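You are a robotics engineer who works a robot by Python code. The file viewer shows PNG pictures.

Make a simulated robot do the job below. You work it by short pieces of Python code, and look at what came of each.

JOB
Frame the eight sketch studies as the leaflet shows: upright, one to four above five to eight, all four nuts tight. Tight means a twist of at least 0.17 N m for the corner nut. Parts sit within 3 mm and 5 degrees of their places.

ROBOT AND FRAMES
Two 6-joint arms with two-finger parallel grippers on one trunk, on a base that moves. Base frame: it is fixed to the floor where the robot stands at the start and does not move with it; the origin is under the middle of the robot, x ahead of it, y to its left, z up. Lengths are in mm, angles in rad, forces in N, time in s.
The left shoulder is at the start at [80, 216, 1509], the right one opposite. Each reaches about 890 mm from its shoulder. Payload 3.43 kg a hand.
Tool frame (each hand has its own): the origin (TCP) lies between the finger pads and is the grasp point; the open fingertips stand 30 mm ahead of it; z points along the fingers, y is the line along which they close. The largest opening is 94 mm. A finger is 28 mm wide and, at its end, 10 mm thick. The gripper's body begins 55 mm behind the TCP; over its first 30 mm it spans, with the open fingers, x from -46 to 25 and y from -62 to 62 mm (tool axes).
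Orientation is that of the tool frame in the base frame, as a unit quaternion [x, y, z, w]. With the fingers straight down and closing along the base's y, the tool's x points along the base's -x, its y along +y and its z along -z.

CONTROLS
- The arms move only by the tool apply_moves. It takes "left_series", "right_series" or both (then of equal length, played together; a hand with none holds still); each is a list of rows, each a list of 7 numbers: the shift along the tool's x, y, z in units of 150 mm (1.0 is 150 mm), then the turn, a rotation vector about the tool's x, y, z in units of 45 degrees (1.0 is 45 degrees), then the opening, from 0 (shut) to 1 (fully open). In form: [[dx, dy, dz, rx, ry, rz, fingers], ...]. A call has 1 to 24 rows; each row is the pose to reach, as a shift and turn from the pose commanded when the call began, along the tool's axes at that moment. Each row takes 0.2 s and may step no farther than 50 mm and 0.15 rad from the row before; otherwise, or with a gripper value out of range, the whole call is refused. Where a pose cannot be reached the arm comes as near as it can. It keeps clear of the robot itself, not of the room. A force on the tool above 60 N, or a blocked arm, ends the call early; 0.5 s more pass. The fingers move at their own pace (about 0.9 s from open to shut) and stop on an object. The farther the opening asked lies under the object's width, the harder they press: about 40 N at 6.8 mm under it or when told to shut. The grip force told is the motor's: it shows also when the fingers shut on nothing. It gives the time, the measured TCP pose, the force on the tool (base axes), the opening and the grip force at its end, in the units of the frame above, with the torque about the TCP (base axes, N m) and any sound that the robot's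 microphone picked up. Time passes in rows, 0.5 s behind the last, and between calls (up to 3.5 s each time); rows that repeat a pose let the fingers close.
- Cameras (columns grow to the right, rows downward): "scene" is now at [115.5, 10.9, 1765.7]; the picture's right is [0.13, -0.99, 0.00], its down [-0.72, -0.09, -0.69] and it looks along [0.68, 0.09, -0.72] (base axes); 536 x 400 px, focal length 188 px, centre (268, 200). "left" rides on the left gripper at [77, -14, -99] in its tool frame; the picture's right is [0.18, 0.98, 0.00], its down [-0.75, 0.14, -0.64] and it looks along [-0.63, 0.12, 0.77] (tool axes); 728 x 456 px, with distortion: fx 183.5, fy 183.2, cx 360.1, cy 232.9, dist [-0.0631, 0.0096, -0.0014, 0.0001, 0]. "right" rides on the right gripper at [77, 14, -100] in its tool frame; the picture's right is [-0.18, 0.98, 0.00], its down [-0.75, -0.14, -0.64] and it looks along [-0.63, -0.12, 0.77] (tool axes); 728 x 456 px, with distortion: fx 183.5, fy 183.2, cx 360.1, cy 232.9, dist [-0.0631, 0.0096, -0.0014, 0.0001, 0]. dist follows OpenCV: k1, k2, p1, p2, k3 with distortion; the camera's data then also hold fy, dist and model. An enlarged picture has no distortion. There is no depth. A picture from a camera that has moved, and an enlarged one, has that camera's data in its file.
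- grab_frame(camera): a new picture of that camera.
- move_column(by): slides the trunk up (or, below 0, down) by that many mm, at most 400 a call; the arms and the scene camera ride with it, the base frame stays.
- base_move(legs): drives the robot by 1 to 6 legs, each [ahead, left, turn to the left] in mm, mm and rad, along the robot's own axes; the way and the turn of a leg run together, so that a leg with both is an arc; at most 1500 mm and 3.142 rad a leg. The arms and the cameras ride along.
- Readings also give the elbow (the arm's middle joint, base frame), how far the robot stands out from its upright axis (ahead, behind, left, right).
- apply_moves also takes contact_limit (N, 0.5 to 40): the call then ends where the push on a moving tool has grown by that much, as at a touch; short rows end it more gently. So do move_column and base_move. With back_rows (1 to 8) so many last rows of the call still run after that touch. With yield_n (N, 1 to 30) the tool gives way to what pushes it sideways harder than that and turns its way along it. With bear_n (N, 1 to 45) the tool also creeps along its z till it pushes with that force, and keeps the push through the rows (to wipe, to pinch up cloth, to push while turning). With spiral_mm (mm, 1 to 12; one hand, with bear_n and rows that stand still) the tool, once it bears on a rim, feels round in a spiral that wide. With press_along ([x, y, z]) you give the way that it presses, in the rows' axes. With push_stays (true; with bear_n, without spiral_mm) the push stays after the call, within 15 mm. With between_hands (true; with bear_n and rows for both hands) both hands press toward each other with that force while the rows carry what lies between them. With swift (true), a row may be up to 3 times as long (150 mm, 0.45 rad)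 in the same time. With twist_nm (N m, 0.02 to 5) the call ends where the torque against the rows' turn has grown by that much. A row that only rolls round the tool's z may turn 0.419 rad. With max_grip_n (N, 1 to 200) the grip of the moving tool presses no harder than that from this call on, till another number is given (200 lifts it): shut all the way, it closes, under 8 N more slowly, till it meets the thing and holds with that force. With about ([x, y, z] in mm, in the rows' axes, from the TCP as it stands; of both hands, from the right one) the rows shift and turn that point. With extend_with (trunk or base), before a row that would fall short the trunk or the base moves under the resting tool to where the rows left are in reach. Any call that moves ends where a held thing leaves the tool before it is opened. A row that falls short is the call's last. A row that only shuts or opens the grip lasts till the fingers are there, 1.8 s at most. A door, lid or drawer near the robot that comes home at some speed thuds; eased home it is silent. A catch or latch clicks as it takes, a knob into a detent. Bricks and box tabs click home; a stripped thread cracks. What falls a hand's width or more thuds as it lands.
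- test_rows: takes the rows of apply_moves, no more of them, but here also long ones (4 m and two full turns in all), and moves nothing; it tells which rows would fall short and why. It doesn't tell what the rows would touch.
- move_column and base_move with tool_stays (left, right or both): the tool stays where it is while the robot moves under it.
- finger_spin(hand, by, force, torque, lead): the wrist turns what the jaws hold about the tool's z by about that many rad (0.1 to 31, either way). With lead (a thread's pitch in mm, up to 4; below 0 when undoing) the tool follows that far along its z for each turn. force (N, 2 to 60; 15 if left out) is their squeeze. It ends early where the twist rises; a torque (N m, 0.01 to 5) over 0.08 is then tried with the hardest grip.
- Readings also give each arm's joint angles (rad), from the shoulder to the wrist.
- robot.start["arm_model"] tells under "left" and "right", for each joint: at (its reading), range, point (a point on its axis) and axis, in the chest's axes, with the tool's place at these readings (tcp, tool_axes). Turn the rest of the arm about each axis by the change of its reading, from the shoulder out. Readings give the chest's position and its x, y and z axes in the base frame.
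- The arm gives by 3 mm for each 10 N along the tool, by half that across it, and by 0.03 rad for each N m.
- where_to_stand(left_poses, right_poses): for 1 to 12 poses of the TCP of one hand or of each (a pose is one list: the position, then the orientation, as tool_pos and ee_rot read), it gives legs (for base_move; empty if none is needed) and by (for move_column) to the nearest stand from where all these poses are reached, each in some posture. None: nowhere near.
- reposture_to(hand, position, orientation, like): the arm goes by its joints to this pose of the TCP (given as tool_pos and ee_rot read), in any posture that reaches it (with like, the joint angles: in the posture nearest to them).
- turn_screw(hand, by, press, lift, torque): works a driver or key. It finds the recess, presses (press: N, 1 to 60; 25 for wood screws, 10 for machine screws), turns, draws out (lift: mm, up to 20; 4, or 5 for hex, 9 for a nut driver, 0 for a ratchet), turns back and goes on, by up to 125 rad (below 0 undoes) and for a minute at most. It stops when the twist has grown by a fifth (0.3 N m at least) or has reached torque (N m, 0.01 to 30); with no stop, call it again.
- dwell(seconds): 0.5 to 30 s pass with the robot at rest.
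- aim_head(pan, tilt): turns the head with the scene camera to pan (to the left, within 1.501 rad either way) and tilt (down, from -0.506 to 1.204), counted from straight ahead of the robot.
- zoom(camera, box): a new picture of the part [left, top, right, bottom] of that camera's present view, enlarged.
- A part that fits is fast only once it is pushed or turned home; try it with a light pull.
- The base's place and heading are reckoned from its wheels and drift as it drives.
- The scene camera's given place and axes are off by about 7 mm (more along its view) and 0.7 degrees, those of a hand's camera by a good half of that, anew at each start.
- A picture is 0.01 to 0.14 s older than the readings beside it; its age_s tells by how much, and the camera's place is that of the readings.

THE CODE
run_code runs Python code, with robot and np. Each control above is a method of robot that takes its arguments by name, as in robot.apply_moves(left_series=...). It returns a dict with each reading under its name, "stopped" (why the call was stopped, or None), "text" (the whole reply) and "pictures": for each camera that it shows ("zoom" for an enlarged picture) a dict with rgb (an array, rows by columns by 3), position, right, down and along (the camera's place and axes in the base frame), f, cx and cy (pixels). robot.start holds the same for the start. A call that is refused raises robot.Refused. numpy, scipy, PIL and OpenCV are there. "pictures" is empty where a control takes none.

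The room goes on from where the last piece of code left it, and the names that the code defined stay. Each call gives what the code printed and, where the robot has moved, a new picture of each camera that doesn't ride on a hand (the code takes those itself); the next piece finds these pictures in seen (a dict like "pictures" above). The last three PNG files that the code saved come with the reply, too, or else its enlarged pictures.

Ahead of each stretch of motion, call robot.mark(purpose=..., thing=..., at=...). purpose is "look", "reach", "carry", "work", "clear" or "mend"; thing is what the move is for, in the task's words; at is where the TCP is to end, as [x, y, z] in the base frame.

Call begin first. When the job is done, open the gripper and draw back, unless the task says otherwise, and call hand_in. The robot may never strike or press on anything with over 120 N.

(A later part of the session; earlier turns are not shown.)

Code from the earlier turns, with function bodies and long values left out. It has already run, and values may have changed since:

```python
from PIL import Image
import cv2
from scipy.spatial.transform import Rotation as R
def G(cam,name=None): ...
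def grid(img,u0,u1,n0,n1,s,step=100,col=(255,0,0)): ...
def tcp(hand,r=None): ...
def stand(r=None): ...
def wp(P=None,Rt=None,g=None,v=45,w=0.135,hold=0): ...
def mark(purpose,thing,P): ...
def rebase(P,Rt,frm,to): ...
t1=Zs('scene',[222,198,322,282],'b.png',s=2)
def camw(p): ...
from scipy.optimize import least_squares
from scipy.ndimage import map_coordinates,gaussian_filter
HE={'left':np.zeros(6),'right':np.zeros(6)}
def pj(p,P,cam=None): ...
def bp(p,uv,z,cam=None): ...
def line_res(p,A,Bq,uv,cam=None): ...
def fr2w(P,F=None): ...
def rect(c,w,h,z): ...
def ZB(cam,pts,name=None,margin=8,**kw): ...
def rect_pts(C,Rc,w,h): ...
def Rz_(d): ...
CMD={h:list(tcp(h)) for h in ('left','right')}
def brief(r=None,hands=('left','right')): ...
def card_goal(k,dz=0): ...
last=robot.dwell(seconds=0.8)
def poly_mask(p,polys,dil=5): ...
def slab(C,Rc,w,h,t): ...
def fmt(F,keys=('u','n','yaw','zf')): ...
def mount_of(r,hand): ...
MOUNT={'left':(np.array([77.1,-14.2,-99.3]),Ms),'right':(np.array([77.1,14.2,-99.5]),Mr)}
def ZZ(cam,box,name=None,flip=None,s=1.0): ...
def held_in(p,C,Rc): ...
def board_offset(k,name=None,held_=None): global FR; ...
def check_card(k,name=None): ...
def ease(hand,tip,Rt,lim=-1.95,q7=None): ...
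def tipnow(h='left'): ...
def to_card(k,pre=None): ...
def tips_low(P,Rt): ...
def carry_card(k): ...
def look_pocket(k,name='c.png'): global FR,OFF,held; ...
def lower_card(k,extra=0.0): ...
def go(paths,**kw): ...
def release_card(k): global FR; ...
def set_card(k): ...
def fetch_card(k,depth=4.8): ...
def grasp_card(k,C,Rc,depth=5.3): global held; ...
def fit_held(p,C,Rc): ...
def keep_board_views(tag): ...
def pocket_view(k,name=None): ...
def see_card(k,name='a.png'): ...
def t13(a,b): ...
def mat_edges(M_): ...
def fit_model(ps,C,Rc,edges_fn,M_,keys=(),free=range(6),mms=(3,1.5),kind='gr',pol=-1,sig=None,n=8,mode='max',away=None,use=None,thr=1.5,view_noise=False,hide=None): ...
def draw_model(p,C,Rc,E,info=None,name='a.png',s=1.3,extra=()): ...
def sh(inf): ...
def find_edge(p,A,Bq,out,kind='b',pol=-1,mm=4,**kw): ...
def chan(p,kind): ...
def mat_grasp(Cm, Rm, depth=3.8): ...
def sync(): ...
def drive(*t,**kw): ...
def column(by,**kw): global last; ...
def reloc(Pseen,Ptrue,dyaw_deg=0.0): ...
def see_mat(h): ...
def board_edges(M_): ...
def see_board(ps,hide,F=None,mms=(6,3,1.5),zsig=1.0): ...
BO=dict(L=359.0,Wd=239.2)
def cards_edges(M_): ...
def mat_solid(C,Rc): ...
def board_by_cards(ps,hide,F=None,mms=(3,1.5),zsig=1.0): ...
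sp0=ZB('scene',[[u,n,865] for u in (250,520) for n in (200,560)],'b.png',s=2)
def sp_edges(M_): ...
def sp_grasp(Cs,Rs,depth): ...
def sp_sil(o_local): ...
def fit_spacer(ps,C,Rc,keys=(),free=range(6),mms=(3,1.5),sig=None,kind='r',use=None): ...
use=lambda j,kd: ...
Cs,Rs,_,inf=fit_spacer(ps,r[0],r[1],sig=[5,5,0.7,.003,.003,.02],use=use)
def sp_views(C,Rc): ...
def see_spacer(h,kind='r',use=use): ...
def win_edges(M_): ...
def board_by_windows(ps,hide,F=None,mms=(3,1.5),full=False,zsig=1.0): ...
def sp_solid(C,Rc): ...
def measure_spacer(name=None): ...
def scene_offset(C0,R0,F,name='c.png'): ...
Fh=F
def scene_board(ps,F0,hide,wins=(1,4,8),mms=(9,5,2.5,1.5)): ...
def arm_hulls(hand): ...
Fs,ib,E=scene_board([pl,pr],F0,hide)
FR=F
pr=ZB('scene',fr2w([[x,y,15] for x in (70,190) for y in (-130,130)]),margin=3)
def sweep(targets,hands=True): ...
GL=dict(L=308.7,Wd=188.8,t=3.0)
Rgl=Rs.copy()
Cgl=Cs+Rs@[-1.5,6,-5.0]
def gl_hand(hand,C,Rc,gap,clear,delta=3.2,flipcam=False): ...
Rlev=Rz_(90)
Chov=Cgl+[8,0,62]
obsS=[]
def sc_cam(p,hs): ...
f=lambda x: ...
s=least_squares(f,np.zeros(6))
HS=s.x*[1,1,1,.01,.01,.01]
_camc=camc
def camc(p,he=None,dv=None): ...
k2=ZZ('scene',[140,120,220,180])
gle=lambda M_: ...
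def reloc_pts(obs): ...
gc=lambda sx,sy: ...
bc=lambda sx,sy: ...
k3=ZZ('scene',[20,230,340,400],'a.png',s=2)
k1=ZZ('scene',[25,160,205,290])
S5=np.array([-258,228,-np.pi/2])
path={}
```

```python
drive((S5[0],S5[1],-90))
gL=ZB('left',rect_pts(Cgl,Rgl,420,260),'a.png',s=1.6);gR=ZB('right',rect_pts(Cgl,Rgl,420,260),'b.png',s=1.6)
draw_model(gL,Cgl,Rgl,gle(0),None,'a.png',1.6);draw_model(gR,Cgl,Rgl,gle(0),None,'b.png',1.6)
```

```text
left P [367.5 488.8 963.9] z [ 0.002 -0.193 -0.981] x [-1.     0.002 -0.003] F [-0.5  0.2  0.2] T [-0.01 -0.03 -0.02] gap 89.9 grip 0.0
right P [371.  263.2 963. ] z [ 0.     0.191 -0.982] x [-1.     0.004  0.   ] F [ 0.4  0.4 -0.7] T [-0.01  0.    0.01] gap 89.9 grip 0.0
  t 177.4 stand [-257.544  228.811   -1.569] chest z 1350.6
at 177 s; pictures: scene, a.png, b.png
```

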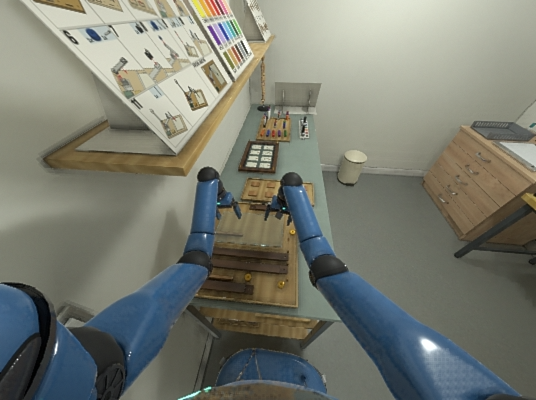

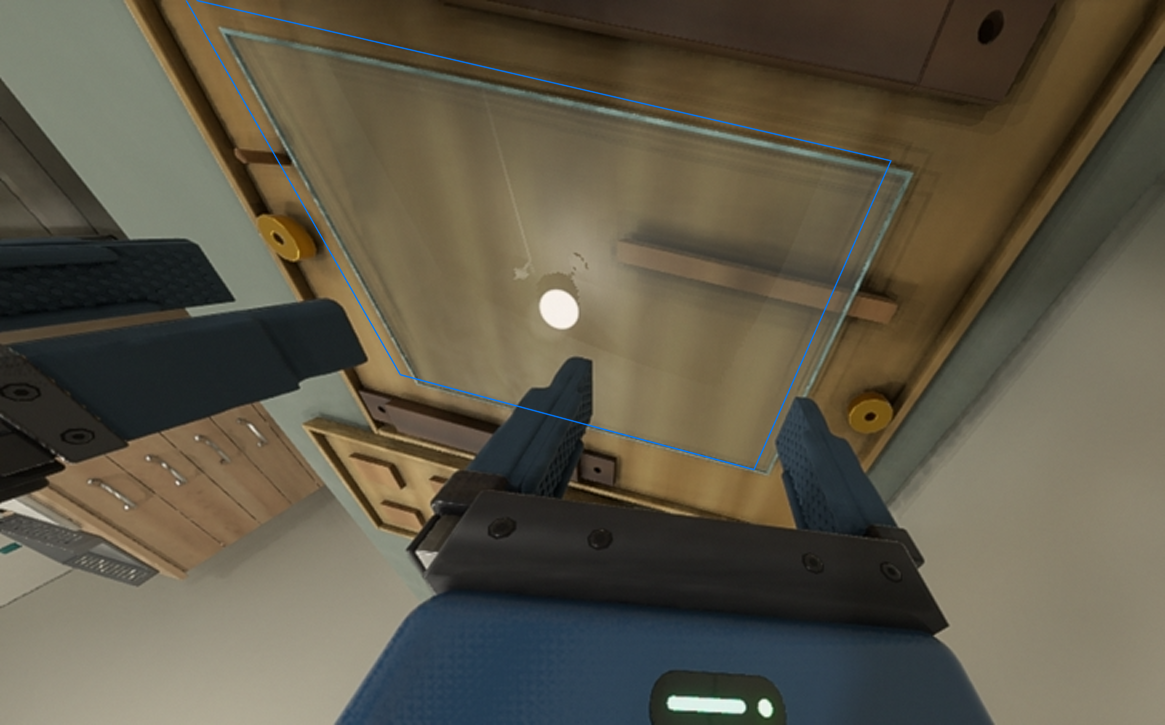

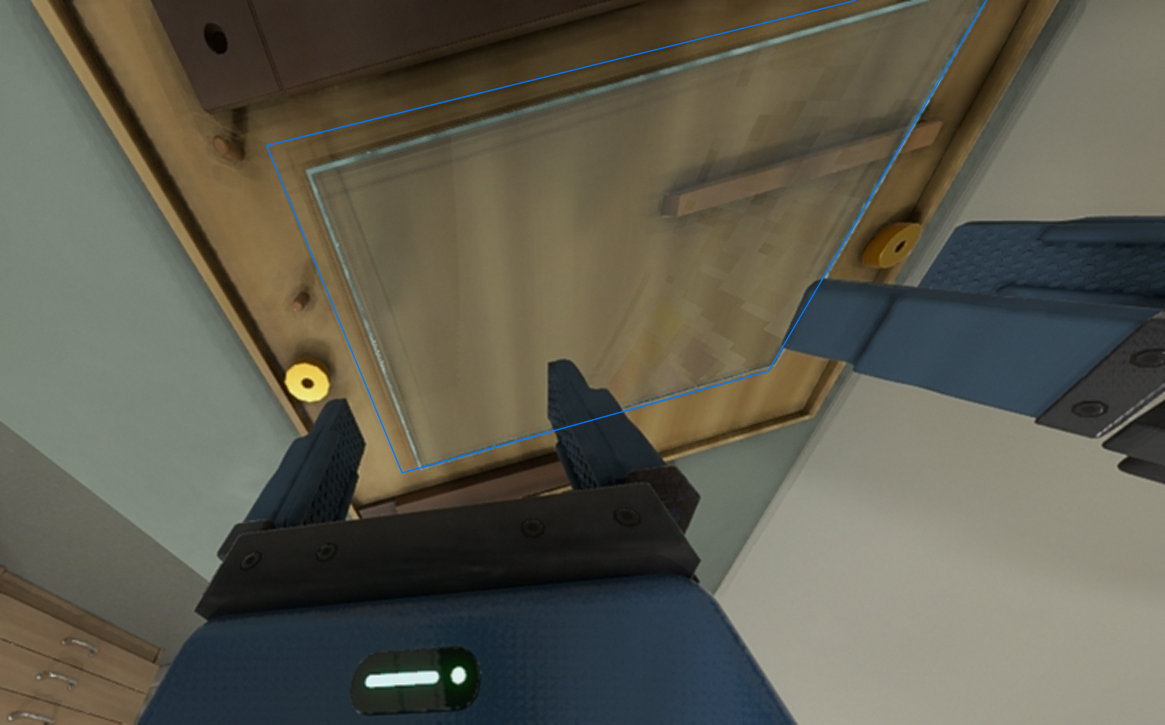

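```python
def tool_pts(hand,pts): P,Rt=tcp(hand);return np.array(pts,float)@Rt.T+P
cal={}
for h in ('left','right'):
    m=1 if h=='left' else -1
    cal[h]=[ZB(h,tool_pts(h,[[14,m*y,z] for y in (-62,-40) for z in (0,33)]),margin=4),ZB(h,tool_pts(h,[[14,m*y,z] for y in (62,40) for z in (0,33)]),margin=4),
            ZB(h,tool_pts(h,[[25,m*y,z] for y in (-48,-10) for z in (-66,-54)]),margin=4),ZB(h,tool_pts(h,[[25,m*y,z] for y in (48,10) for z in (-66,-54)]),margin=4)]
def img(p,flip=False):
    a=np.asarray(p['rgb']).astype(np.float32)
    a=(np.clip(a/160,0,1)**0.6*255).astype(np.uint8);return a[:,::-1] if flip else a
Image.fromarray(np.vstack([np.hstack([img(cal['left'][i]),img(cal['right'][i],True)]) for i in (0,1)])).save('a.png')
Image.fromarray(np.vstack([np.hstack([img(cal['left'][i]),img(cal['right'][i],True)]) for i in (2,3)])).save('b.png')
print([(p['f'],p['cx'],p['cy'],p['rgb'].shape) for h in cal for p in cal[h]])
```

```text
[(2280.4, 1289.9, 801.6, (453, 728, 3)), (2141.6, -505.7, 487.3, (453, 728, 3)), (917.7, 778.4, 21.9, (453, 728, 3)), (1105.7, -211.7, -129.4, (453, 728, 3)), (2280.4, -559.8, 827.5, (453, 728, 3)), (2198.2, 1246.8, 524.2, (453, 728, 3)), (941.8, -51.0, 46.1, (453, 728, 3)), (1127.7, 944.9, -100.8, (453, 728, 3))]
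at 177 s; pictures: a.png, b.png
```

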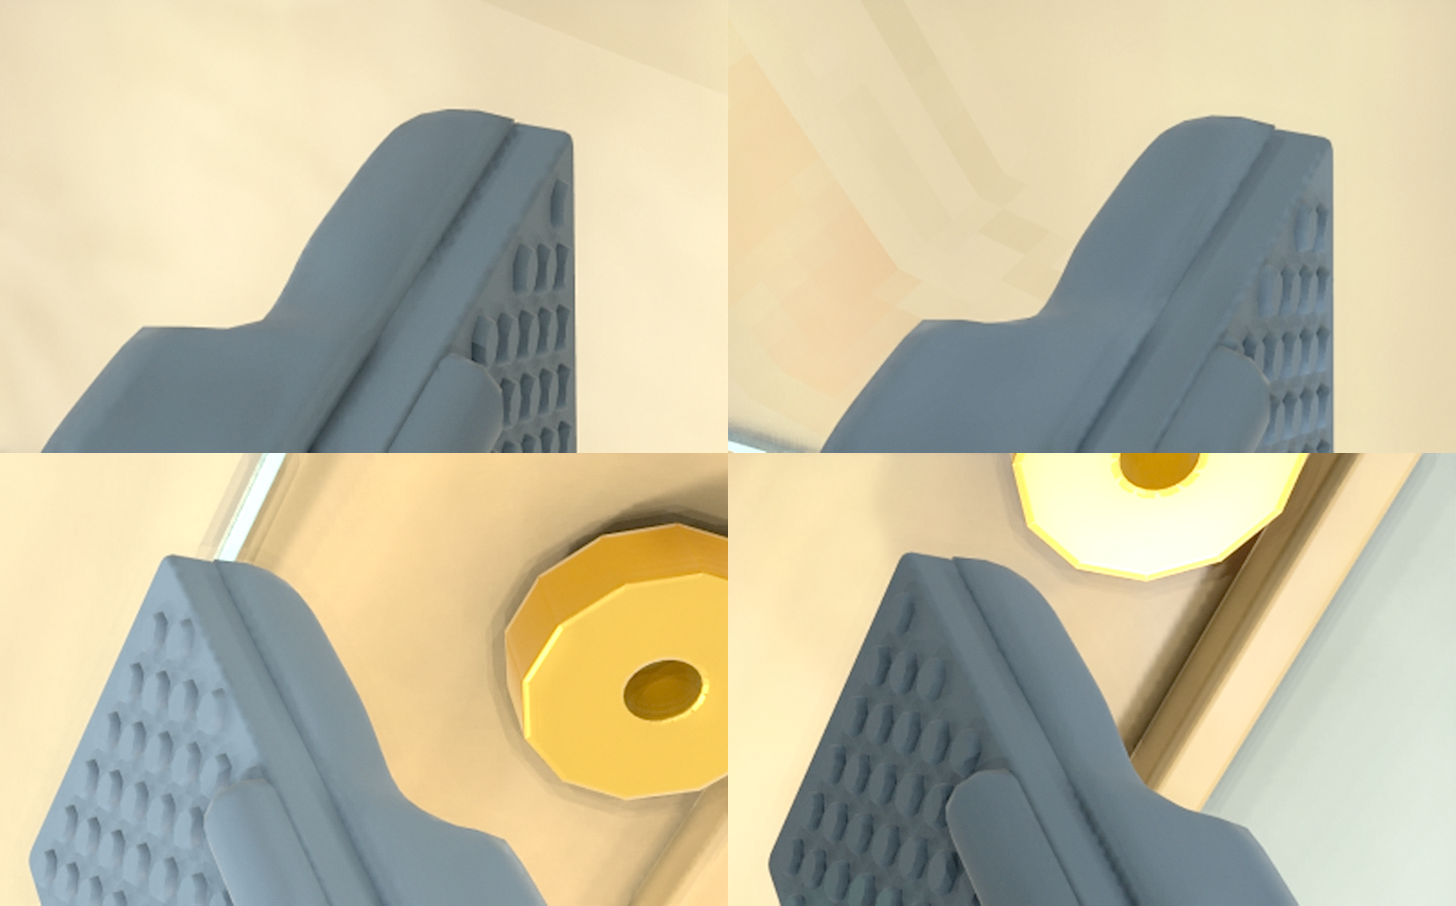

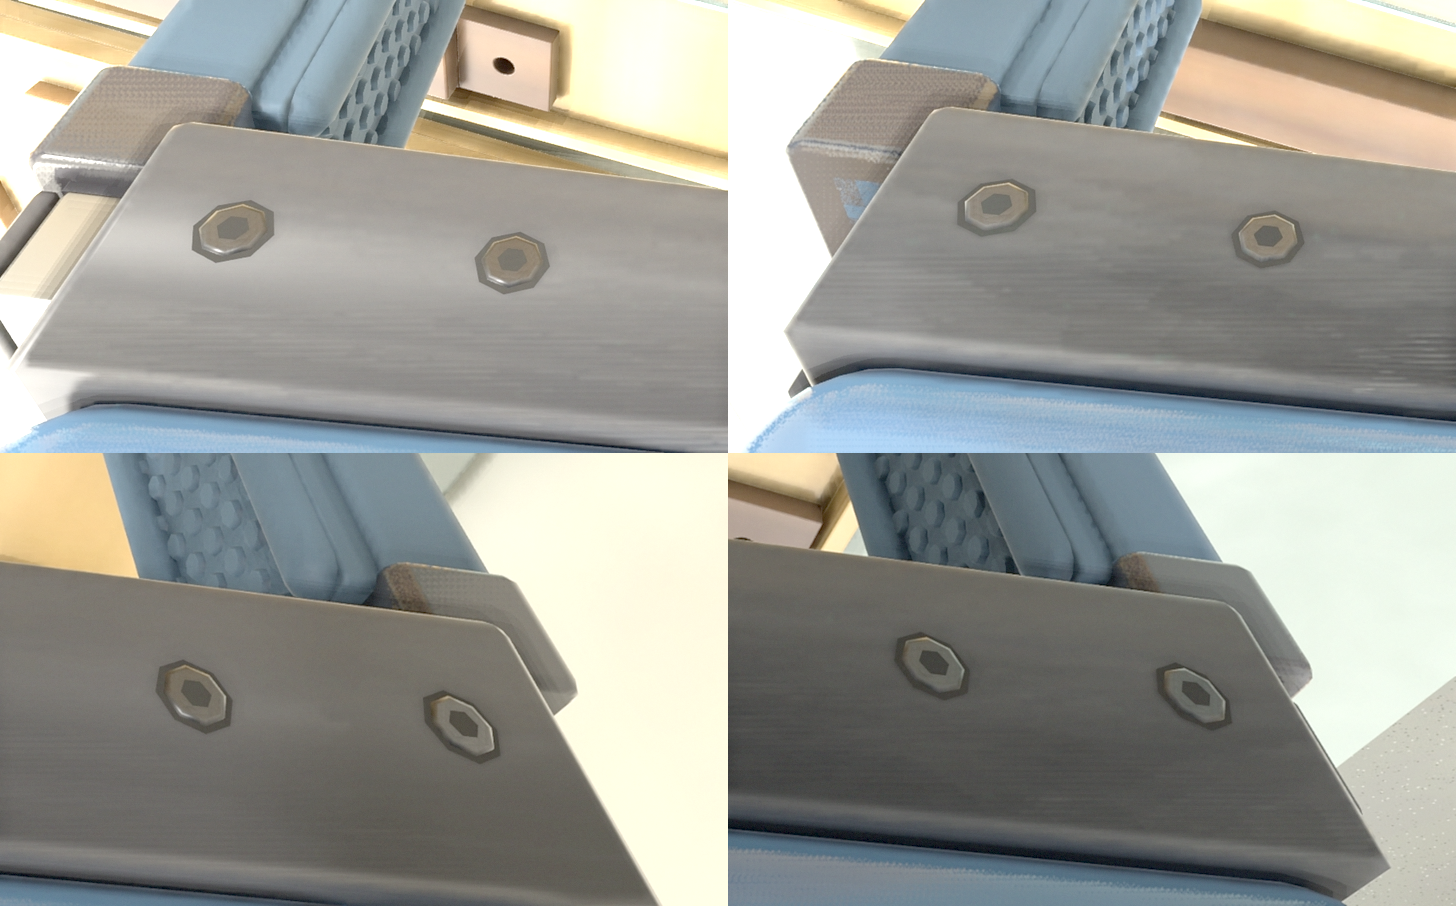

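```python
import inspect
pl_=G('left');pr_=G('right');ps_=G('scene')
a=np.vstack([np.asarray(pl_['rgb'])[::-1,::-1],np.asarray(pr_['rgb'])[::-1,::-1]]).astype(np.uint8)
Image.fromarray(a).resize((1092,1368),Image.LANCZOS).save('hands.png')
Image.fromarray(np.asarray(ps_['rgb']).astype(np.uint8)).resize((1340,1000),Image.LANCZOS).save('scene.png')
brief()
```

```text
left P [367.5 488.8 963.9] z [ 0.002 -0.193 -0.981] x [-1.     0.002 -0.003] F [-0.5  0.2  0.2] T [-0.01 -0.03 -0.02] gap 89.9 grip 0.0
right P [371.  263.2 963. ] z [ 0.     0.191 -0.982] x [-1.     0.004  0.   ] F [ 0.4  0.4 -0.7] T [-0.01  0.    0.01] gap 89.9 grip 0.0
  t 177.4 stand [-257.544  228.811   -1.569] chest z 1350.6
at 177 s; pictures: hands.png, scene.png
```

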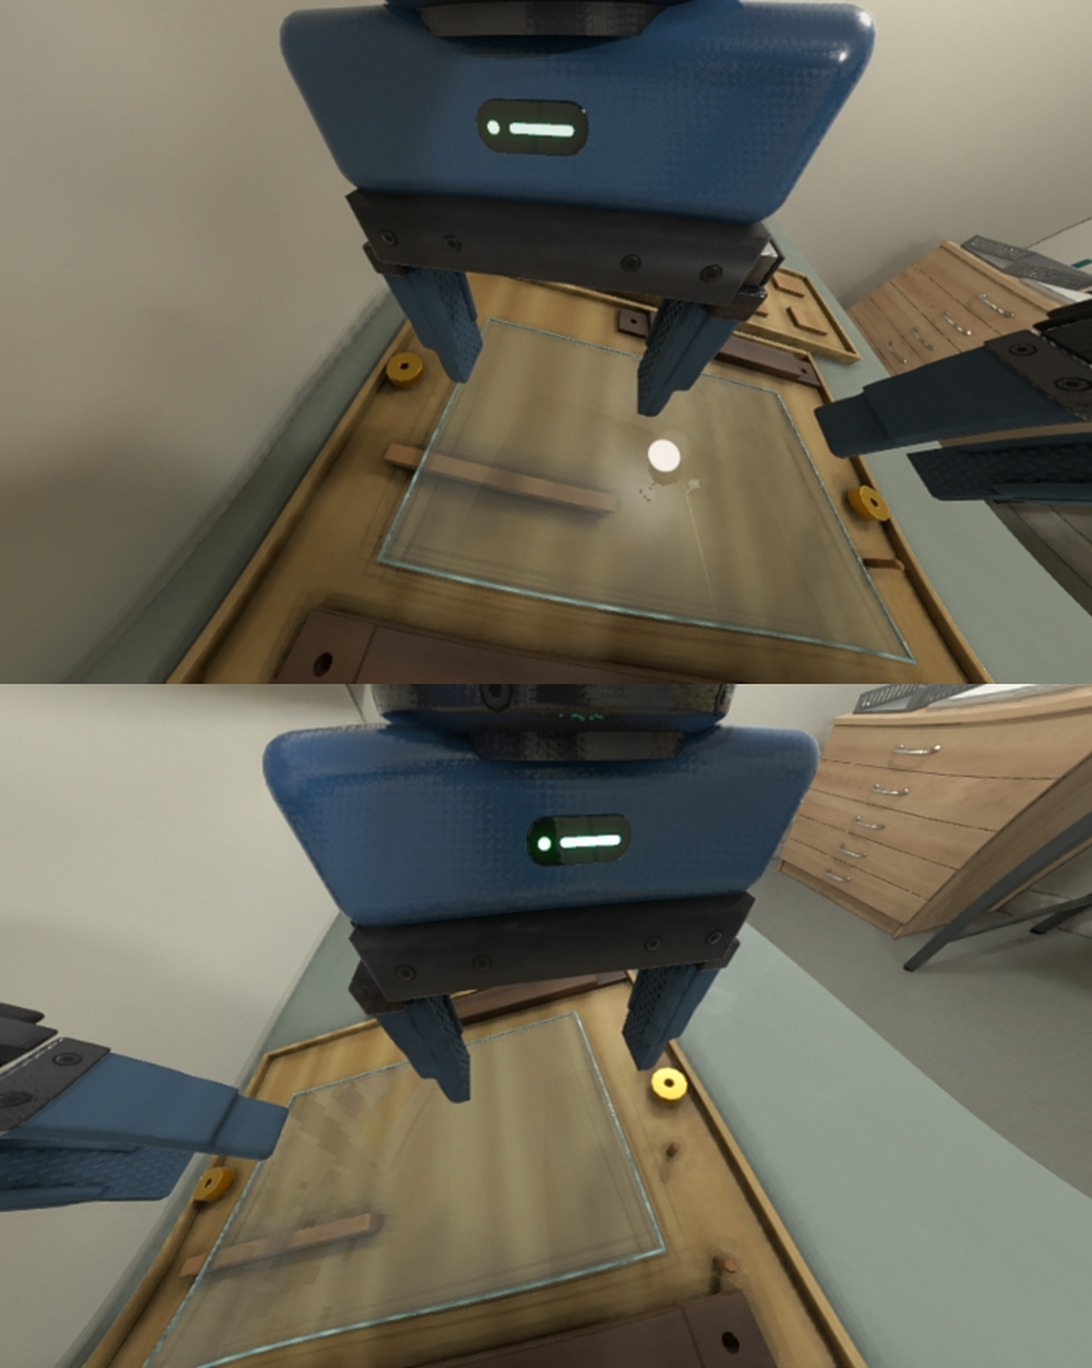

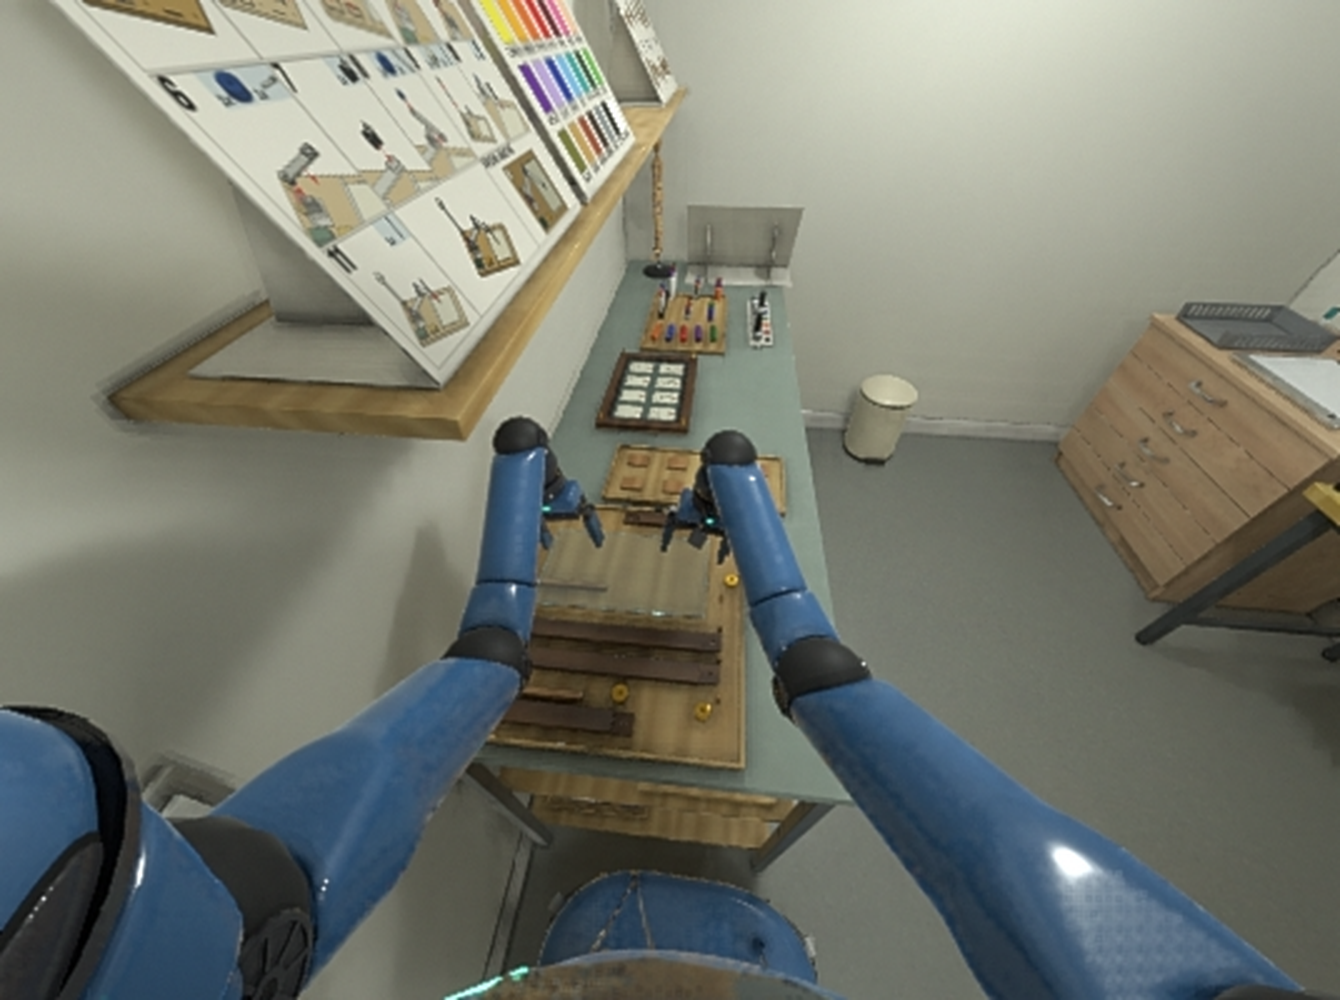

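```python
mt=[(0,(570,133),(603,139),13.7),(0,(514,119),(546,124),13.7),(0,(143,326),(195,320),13.7),
    (1,(170,103),(177,101),13.7),(1,(214,107),(225,105),13.7),(1,(503,385),(520,376),13.7),
    (2,(232,231),(268,206),25),(2,(512,260),(540,236),25),(3,(196,240),(206,210),25),(3,(464,271),(467,243),25)]
def tool_cam(p,he=None):
    o,M=camc(p,he) if he is not None else camc(p);P,Rt=p['tool'];return Rt.T@(o-P),Rt.T@M
def tool_cam_true(p,he):
    # the zoom's own axes, in tool axes
    o,M=camw(p);P,Rt=p['tool'];t,Mm=MOUNT[p['cam']]
    return t+he[:3],R.from_rotvec(he[3:]).as_matrix()@Mm
print([ (p['cx'],p['cy'],p['f']) for p in cal['left']]);print([ (p['cx'],p['cy'],p['f']) for p in cal['right']])
P3=[]
for i,l,r_,xp in mt:
    p=cal['left'][i];o,M=tool_cam_true(p,HE['left']);d=M@[(l[0]-p['cx'])/p['f'],(l[1]-p['cy'])/p['f'],1];X=o+d*(xp-o[0])/d[0];P3.append(X);print(i,X.round(2))
def fres(he):
    e=[]
    for (i,l,r_,xp),X in zip(mt,P3):
        p=cal['right'][i];o,M=tool_cam_true(p,he);q=(X*[1,-1,1]-o)@M
        uv=np.array([p['cx']+p['f']*q[0]/q[2],p['cy']+p['f']*q[1]/q[2]]);e.append((uv-[727-r_[0],r_[1]])/p['f']*q[2]/0.2)
    return np.r_[np.concatenate(e),he/[3,3,3,.008,.008,.008]]
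s=least_squares(fres,np.zeros(6),x_scale=[1,1,1,.01,.01,.01]);print(s.x.round(4),(s.fun[:-6]*0.2).round(2))
print(np.sqrt(np.diag(np.linalg.inv(s.jac.T@s.jac))).round(4))
```

```text
[(1289.9, 801.6, 2280.4), (-505.7, 487.3, 2141.6), (778.4, 21.9, 917.7), (-211.7, -129.4, 1105.7)]
[(-559.8, 827.5, 2280.4), (1246.8, 524.2, 2198.2), (-51.0, 46.1, 941.8), (944.9, -100.8, 1127.7)]
0 [ 13.7  -45.94  30.18]
0 [ 13.7  -49.4   30.74]
0 [ 13.7  -60.03   1.18]
1 [13.7  46.09 28.88]
1 [13.7  49.46 29.42]
1 [13.7  59.88  0.19]
2 [ 25.   -39.07 -65.28]
2 [ 25.   -21.37 -65.13]
3 [ 25.    21.56 -65.24]
3 [ 25.    39.11 -65.33]
[ 0.952  0.414 -6.592 -0.001  0.003 -0.004] [-0.04 -0.06 -0.18  0.04 -0.05 -0.06 -0.12 -0.01  0.15 -0.01  0.25 -0.04  0.13  0.1   0.06  0.07 -0.04  0.05 -0.15 -0.05]
[0.223 0.212 0.135 0.001 0.002 0.002]
at 177 s; pictures: none, as the robot has not moved
```

```python
heA=s.x.copy()
swap={0:3,1:4,2:5,3:0,4:1,5:2,6:9,7:8,8:7,9:6}
def fres2(he):
    e=[]
    for k,(i,l,r_,xp) in enumerate(mt):
        X=P3[swap[k]];p=cal['right'][i];o,M=tool_cam_true(p,he);q=(X-o)@M
        uv=np.array([p['cx']+p['f']*q[0]/q[2],p['cy']+p['f']*q[1]/q[2]]);e.append((uv-[727-r_[0],r_[1]])/p['f']*q[2]/0.2)
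    return np.r_[np.concatenate(e),he/[3,3,3,.008,.008,.008]]
s2=least_squares(fres2,np.zeros(6),x_scale=[1,1,1,.01,.01,.01]);print(s2.x.round(4),(s2.fun[:-6]*0.2).round(2),s.cost,s2.cost)
heB=s2.x.copy();HE['right']=heA
print(Cgl,Rgl,GL)
cs=np.array(rect_pts(Cgl+[7,10,0],Rgl,GL['L'],GL['Wd']));print(cs.round(1))
gz={}
tiles=[]
for h in ('left','right'):
    row=[]
    for i,c in enumerate(cs):
        try:
            p=ZB(h,[c+[14,14,0],c-[14,14,0],c+[14,-14,0],c-[14,-14,0]],margin=6);gz[h,i]=p
            a=np.asarray(p['rgb']).astype(np.uint8);print(h,i,a.shape)
            row.append(cv2.resize(a,(364,int(a.shape[0]*364/a.shape[1]))))
        except Exception as e:
            print(h,i,e);row.append(np.zeros((228,364,3),np.uint8))
    Hh=max(x.shape[0] for x in row);tiles.append(np.hstack([np.pad(x,((0,Hh-x.shape[0]),(0,0),(0,0))) for x in row]))
Image.fromarray(np.vstack(tiles)).save('a.png')
```

```text
[ 0.683  0.896 -6.549 -0.004  0.003  0.005] [-0.01  0.06 -0.22  0.15 -0.12 -0.08  0.   -0.19  0.21 -0.15  0.26 -0.04  0.07 -0.15  0.1   0.   -0.03  0.15 -0.26  0.26] 5.28108335789291 8.62814458759544
[362.928 381.122 869.84 ] [[-0.004 -0.994  0.106]
 [ 1.    -0.003  0.003]
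 [-0.002  0.106  0.994]] {'L': 308.7, 'Wd': 188.8, 't': 3.0}
[[464.3 237.1 860.2]
 [463.2 545.8 859.5]
 [275.5 545.2 879.5]
 [276.6 236.5 880.2]]
left 0 (453, 728, 3)
left 1 (453, 728, 3)
left 2 (453, 728, 3)
left 3 (453, 728, 3)
right 0 (453, 728, 3)
right 1 (453, 728, 3)
right 2 (453, 728, 3)
right 3 (453, 728, 3)
at 177 s; pictures: a.png
```

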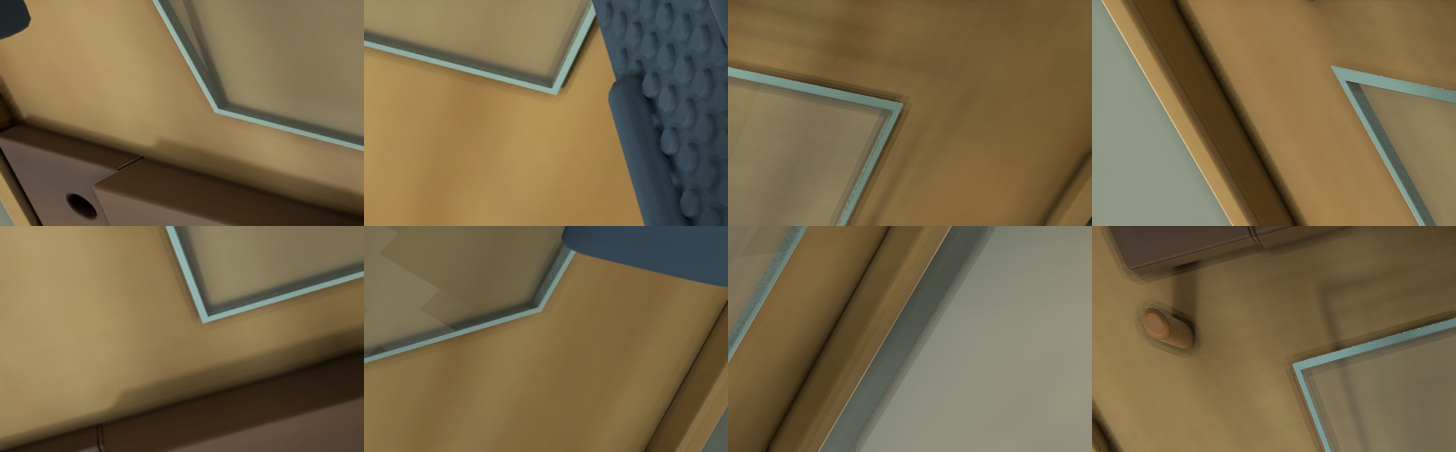

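```python
def gl_edge_pts(p,A,Bq,out,mm,n=40,cam=None):
    """outer border of the pale-blue edge band"""
    a=np.asarray(p['rgb']).astype(float)
    if '_br' not in p: p['_br']=gaussian_filter((a[...,1]+a[...,2])/2-a[...,0],0.8);p['_g']=gaussian_filter(a[...,1],0.8)
    Hh,Ww=a.shape[:2];res=[];ss=np.linspace(mm,-mm-2,int((2*mm+2)/0.08)+1)
    for t in np.linspace(0.01,0.99,n):
        X=A+t*(Bq-A);uv=pj(p,X+ss[:,None]*out,cam)
        if uv.min()<2 or uv[:,0].max()>Ww-3 or uv[:,1].max()>Hh-3: continue
        v=map_coordinates(p['_br'],[uv[:,1],uv[:,0]],order=1);gq=map_coordinates(p['_g'],[uv[:,1],uv[:,0]],order=1)
        k=int(np.argmax(v));px=np.linalg.norm(uv[0]-uv[-1])/len(ss)
        if k<3 or k>len(ss)-3 or v[k]<8: continue
        base=np.median(v[:max(2,k-int(4/px))][-max(3,int(6/px)):]) if k>int(4/px)+2 else v[0]
        base=min(base,v[:k].min()+6)
        if v[k]-base<22 or v[k:].min()>v[k]-15: continue
        half=(base+v[k])/2;j=k
        while j>0 and v[j]>half: j-=1
        if j==0: continue
        if (k-j)*(ss[0]-ss[1])>3.5: continue
        f=(half-v[j])/(v[j+1]-v[j]);res.append(uv[j]+f*(uv[j+1]-uv[j]))
    return np.array(res).reshape(-1,2)
def fit_gl(ps,C,Rc,size=False,mms=(6,2),free=range(6),n=120,sig=(20,20,10,.05,.05,.1),campr=None):
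    C0=np.array(C,float);R0=np.array(Rc);x=np.zeros(6);LW=np.array([GL['L'],GL['Wd']]);free=list(free);sc=np.array([1,1,1,.01,.01,.01])
    pose=lambda x:(C0+x[:3],R.from_rotvec(x[3:]).as_matrix()@R0)
    dvr=np.zeros(6)
    for mm in mms:
        C,Rc=pose(x);cs=rect_pts(C,Rc,*LW);obs=[]
        for p in ps:
            for i,nv in enumerate([(0,-1,0),(1,0,0),(0,1,0),(-1,0,0)]):
                uv=gl_edge_pts(p,cs[i],cs[(i+1)%4],Rc@nv,mm,n)
                if len(uv)>=3: obs.append((p,i,uv))
        def f(y):
            xx=x.copy();xx[free]=y[:len(free)]*sc[free];k=len(free);lw=y[k:k+2] if size else LW;k+=2*size
            dv=y[k:k+6]*sc if campr is not None else None
            cs=rect_pts(*pose(xx),*lw)
            e=np.concatenate([line_res(p,cs[i],cs[(i+1)%4],uv,camc(p,None,dv if p['cam']=='right' else None)) for p,i,uv in obs])/0.5
            return np.r_[np.sign(e)*np.sqrt(np.log1p(e*e)),xx/np.array(sig),(dv/np.array(campr)) if campr is not None else []]
        y0=np.r_[x[free]/sc[free],LW if size else [],np.zeros(6) if campr is not None else []]
        s=least_squares(f,y0);x[free]=s.x[:len(free)]*sc[free]
        if size: LW=s.x[len(free):len(free)+2]
        if campr is not None: dvr=s.x[-6:]*sc
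    ne=sum(len(o[2]) for o in obs);e=np.abs(s.fun[:ne])*0.5
    return *pose(x),dict(LW=LW.round(2),n=[(p['cam'][0],i,len(uv)) for p,i,uv in obs],med=round(float(np.median(e)),3),bad=int((e>0.6).sum()),dvr=dvr.round(4),pts=[(p,uv) for p,i,uv in obs])
def gl_views(C,Rc,hands=('left','right')):
    ps=[];cs=np.array(rect_pts(C,Rc,GL['L'],GL['Wd']))
    for h in hands:
        o=camc(dict(cam=h,tool=tcp(h)))[0]
        for i in range(4):
            for t in (0,0.25,0.5,0.75) if i%2==0 else (0,0.33,0.67):
                c=cs[i]+t*(cs[(i+1)%4]-cs[i])
                try: ps.append(ZB(h,[c+[22,22,0],c-[22,22,0],c+[22,-22,0],c-[22,-22,0]],margin=4))
                except Exception as e: pass
    return ps
gv=gl_views(Cgl+[7,10,0],Rgl);print(len(gv))
for nm,ps in (('left',[p for p in gv if p['cam']=='left']),('right',[p for p in gv if p['cam']=='right']),('both',gv)):
    for size in (False,True):
        C,Rc,inf=fit_gl(ps,Cgl+[7,10,0],Rgl,size=size);print(nm,size,C.round(2),R.from_matrix(Rc@Rz_(-90)).as_rotvec(degrees=True).round(2),inf['LW'],inf['med'],inf['bad'],sum(k[2] for k in inf['n']))
```

```text
28
left False [367.15 392.89 870.07] [-0.05  6.09  1.07] [308.7 188.8] 0.134 12 521
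left True [367.54 392.29 869.02] [-0.02  6.07  1.07] [310.49 189.74] 0.087 12 520
right False [366.47 392.81 869.8 ] [-0.12  6.15  1.61] [308.7 188.8] 0.105 9 485
right True [366.57 393.15 869.38] [-0.12  6.09  1.61] [309.46 189.09] 0.117 0 485
both False [367.11 393.19 869.67] [-0.28  6.07  1.08] [308.7 188.8] 0.588 496 1005
both True [366.08 393.07 869.88] [-0.12  5.7   1.6 ] [309.2 188. ] 0.339 372 977
at 177 s; pictures: 573_zoom.png, 575_zoom.png, 577_zoom.png
```

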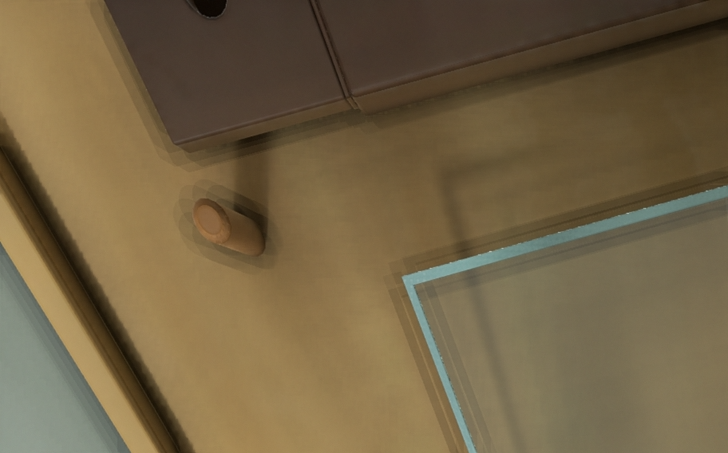

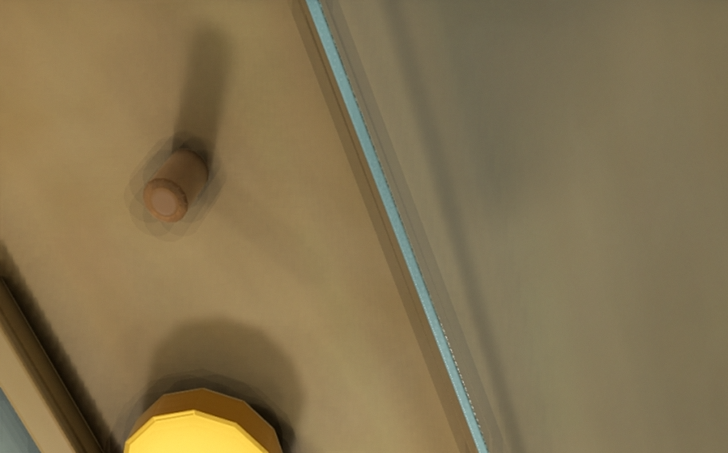

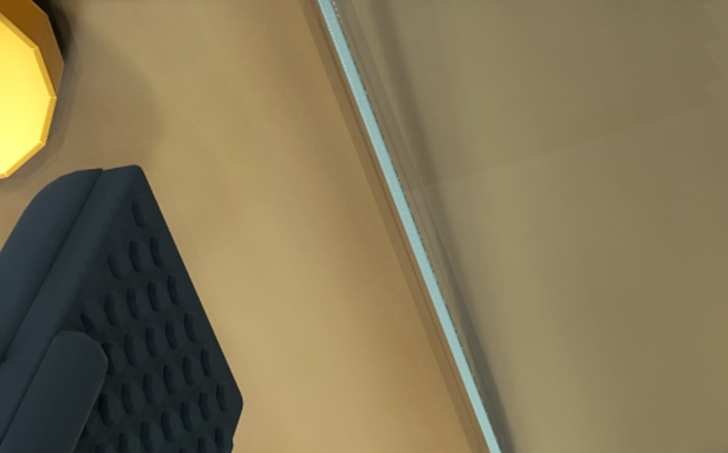

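```python
for he in (heA,heB):
    HE['right']=he
    C,Rc,inf=fit_gl([p for p in gv if p['cam']=='right'],Cgl+[4,12,0],Rz_(1.2)@Rgl,mms=(3,1.5));print(C.round(2),R.from_matrix(Rc@Rz_(-90)).as_rotvec(degrees=True).round(2),inf['med'],inf['bad'])
HE['right']=heB
Cg1,Rg1,inf=fit_gl(gv,Cgl+[4,12,0],Rz_(1.2)@Rgl,mms=(3,1.5),campr=[.7,.7,.7,.002,.002,.002]);print(Cg1.round(2),R.from_matrix(Rg1@Rz_(-90)).as_rotvec(degrees=True).round(2),inf['med'],inf['bad'],inf['dvr'])
```

```text
[366.47 392.81 869.8 ] [-0.12  6.16  1.61] 0.106 9
[367.42 393.39 870.16] [0.1  6.28 1.16] 0.107 9
[367.16 392.9  870.06] [-0.05  6.1   1.07] 0.122 21 [-0.908  0.159  0.18  -0.003 -0.002 -0.001]
at 177 s; pictures: none, as the robot has not moved
```

```python
def mosaic(ps,z,u0,u1,n0,n1,s=2.0):
    us=u0+np.arange(int((u1-u0)*s))/s;ns=n1-np.arange(int((n1-n0)*s))/s
    U,N=np.meshgrid(us,ns);X=np.stack([U,N,np.full_like(U,z)],-1);out=np.zeros(U.shape+(3,),np.uint8);best=np.zeros(U.shape)
    for p in ps:
        m=pj(p,X);Hh,Ww=p['rgb'].shape[:2];o,M=camc(p);dep=(X-o)@M[:,2]
        ok=(m[...,0]>0)&(m[...,0]<Ww-1)&(m[...,1]>0)&(m[...,1]<Hh-1)&(dep>1);w=ok*p['f']/np.linalg.norm(X-o,axis=-1)
        im=cv2.remap(np.asarray(p['rgb']).astype(np.uint8),m[...,0].astype(np.float32),m[...,1].astype(np.float32),cv2.INTER_CUBIC)
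        k=w>best;out[k]=im[k];best[k]=w[k]
    return out
def tiles_of(cam,nx=4,ny=3,box=(0,0,728,456)):
    ps=[];x0,y0,x1,y1=box;w=(x1-x0)/nx;h=(y1-y0)/ny
    for i in range(nx):
        for j in range(ny):
            ps.append(ZZ(cam,[max(0,x0+i*w-14),max(0,y0+j*h-14),min(728,x0+(i+1)*w+14),min(456,y0+(j+1)*h+14)]))
    return ps
tL=tiles_of('left',4,3,(60,0,668,300));tR=tiles_of('right',4,3,(60,0,668,300))
ims=[]
for ps in (tL,tR):
    im=mosaic(ps,866,220,560,150,630,2.0);ims.append(grid(im,220,560,150,630,2.0,step=20))
Image.fromarray(np.hstack(ims)).save('a.png')
```

```text
at 177 s; pictures: a.png
```

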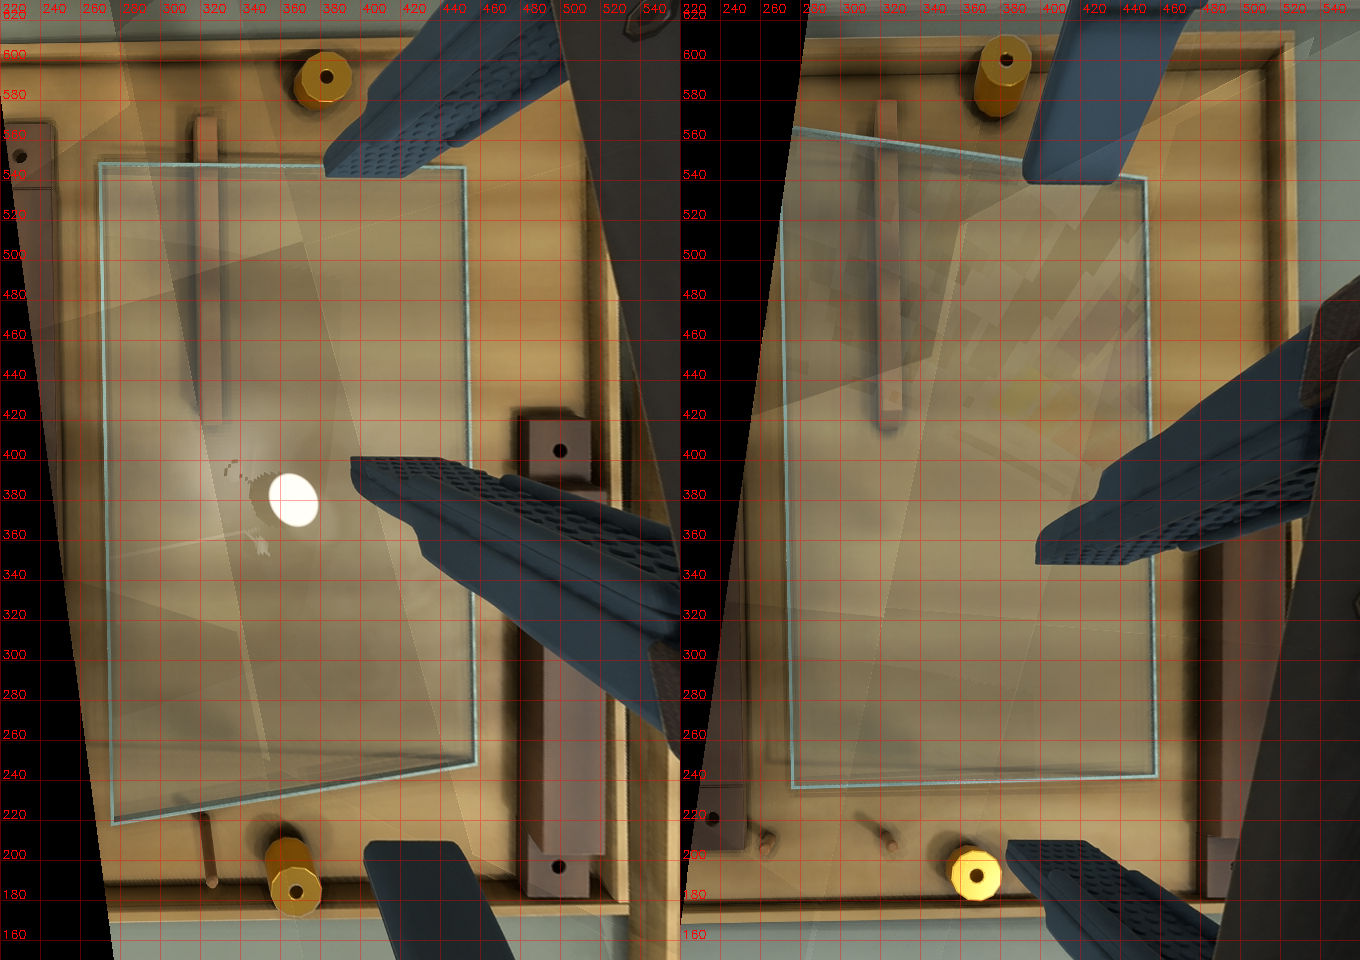

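```python
Cgl_old,Rgl_old=Cgl.copy(),Rgl.copy();Cgl,Rgl=Cg1.copy(),Rg1.copy()
tg={h:gl_hand(h,Cgl,Rgl,90,5.0) for h in ('left','right')}
for h in tg: print(h,tg[h][0].round(1),tg[h][1][:,2].round(3),CMD[h][0].round(1),tcp(h)[0].round(1))
paths={h:[wp(tg[h][0]+[0,0,32],tg[h][1],v=30),wp(tg[h][0],tg[h][1],v=12)] for h in tg}
go(paths,dry=True)
mark('reach','glazing',tg['left'][0])
go(paths,settle=1,contact_limit=5) if False else None
```

```text
left [368.3 513.2 901.8] [-0.101 -0.193 -0.976] [367.5 488.8 963.9] [367.5 488.8 963.9]
right [372.8 272.7 901.8] [-0.108  0.189 -0.976] [371.  263.2 963. ] [371.  263.2 963. ]
left 6 rows; ik err 0.0 end q [ 0.19  0.69  0.    1.02  0.18 -1.84 -0.12] min q6 -1.97 min q4 1.02 q7 -0.12 -0.08 elbow low [  65.  484. 1083.]
right 6 rows; ik err 0.0 end q [-0.36  0.85  0.    0.71  0.22 -1.6   0.36] min q6 -1.77 min q4 0.71 q7 0.36 0.41 elbow low [  80.  113. 1115.]
every row is in reach
at 177 s; pictures: scene
```

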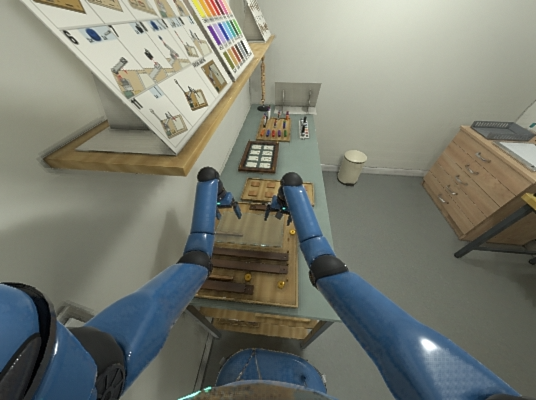

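```python
go(paths,settle=1)
def pad_views(C,Rc,name='a.png'):
    ims=[];ps=[]
    for h,s_ in (('left',1),('right',-1)):
        c=C+Rc@[s_*GL['L']/2,0,0]
        p=ZB(h,[c+Rc@v for v in ([20,30,0],[-20,30,0],[20,-30,10],[-20,-30,10],[0,20,-12])],margin=4);ps.append(p);ims.append(np.asarray(p['rgb']).astype(np.uint8)[::-1,::-1])
    Image.fromarray(np.hstack(ims)).save(name);return ps
pv=pad_views(Cgl,Rgl)
def pad_state(C,Rc):
    for h,s_ in (('left',1),('right',-1)):
        P,Rt=tcp(h);gap=last[h+'_finger_gap'];so=np.sign(Rt[:,1]@Rc[:,0])*s_
        pts=np.array([Rc.T@(P+Rt@[x,so*gap/2,30]-C) for x in (-14,14)]);pts[:,0]=s_*pts[:,0]-GL['L']/2;pts[:,2]+=GL['t']
        print(h,'tip corners (out, along, above underside)',pts.round(1).tolist())
gv2=gl_views(Cgl,Rgl)
for h in ('left','right'):
    C,Rc,inf=fit_gl([p for p in gv2 if p['cam']==h],Cgl,Rgl,mms=(3,1.5));print(h,C.round(2),R.from_matrix(Rc@Rz_(-90)).as_rotvec(degrees=True).round(2),inf['med'],inf['bad'],sum(k[2] for k in inf['n']));pad_state(C,Rc)
pv=pad_views(Cgl,Rgl)
```

```text
left P [368.6 510.8 901.2] z [-0.102 -0.189 -0.977] x [-0.994 -0.018  0.108] F [-0.   0.4 -0.2] T [-0.01  0.01  0.03] gap 89.9 grip 0.0
right P [373.9 272.3 901.2] z [-0.11   0.192 -0.975] x [-0.994 -0.025  0.107] F [1.  0.8 0.6] T [ 0.01 -0.    0.01] gap 89.9 grip 0.0
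  t 179.1 stand [-257.433  228.645   -1.569] chest z 1351.2  
  resid left [ 0.3 -2.4 -0.6] [ 0.003  0.001 -0.   ] 7 rows
  resid right [ 1.1 -0.4 -0.6] [0.004 0.001 0.006] 7 rows
left [366.98 391.93 870.2 ] [-0.12  6.08  1.05] 0.146 2 332
left tip corners (out, along, above underside) [[3.0, -14.4, -3.5], [3.0, 13.6, -3.5]]
right tip corners (out, along, above underside) [[3.6, -15.6, -4.0], [3.8, 12.4, -4.0]]
right [367.94 392.94 870.23] [0.18 6.26 1.18] 0.159 0 324
left tip corners (out, along, above underside) [[2.0, -13.8, -4.4], [2.0, 14.2, -4.4]]
right tip corners (out, along, above underside) [[4.6, -14.2, -3.3], [4.8, 13.8, -3.4]]
at 179 s; pictures: scene, a.png
```

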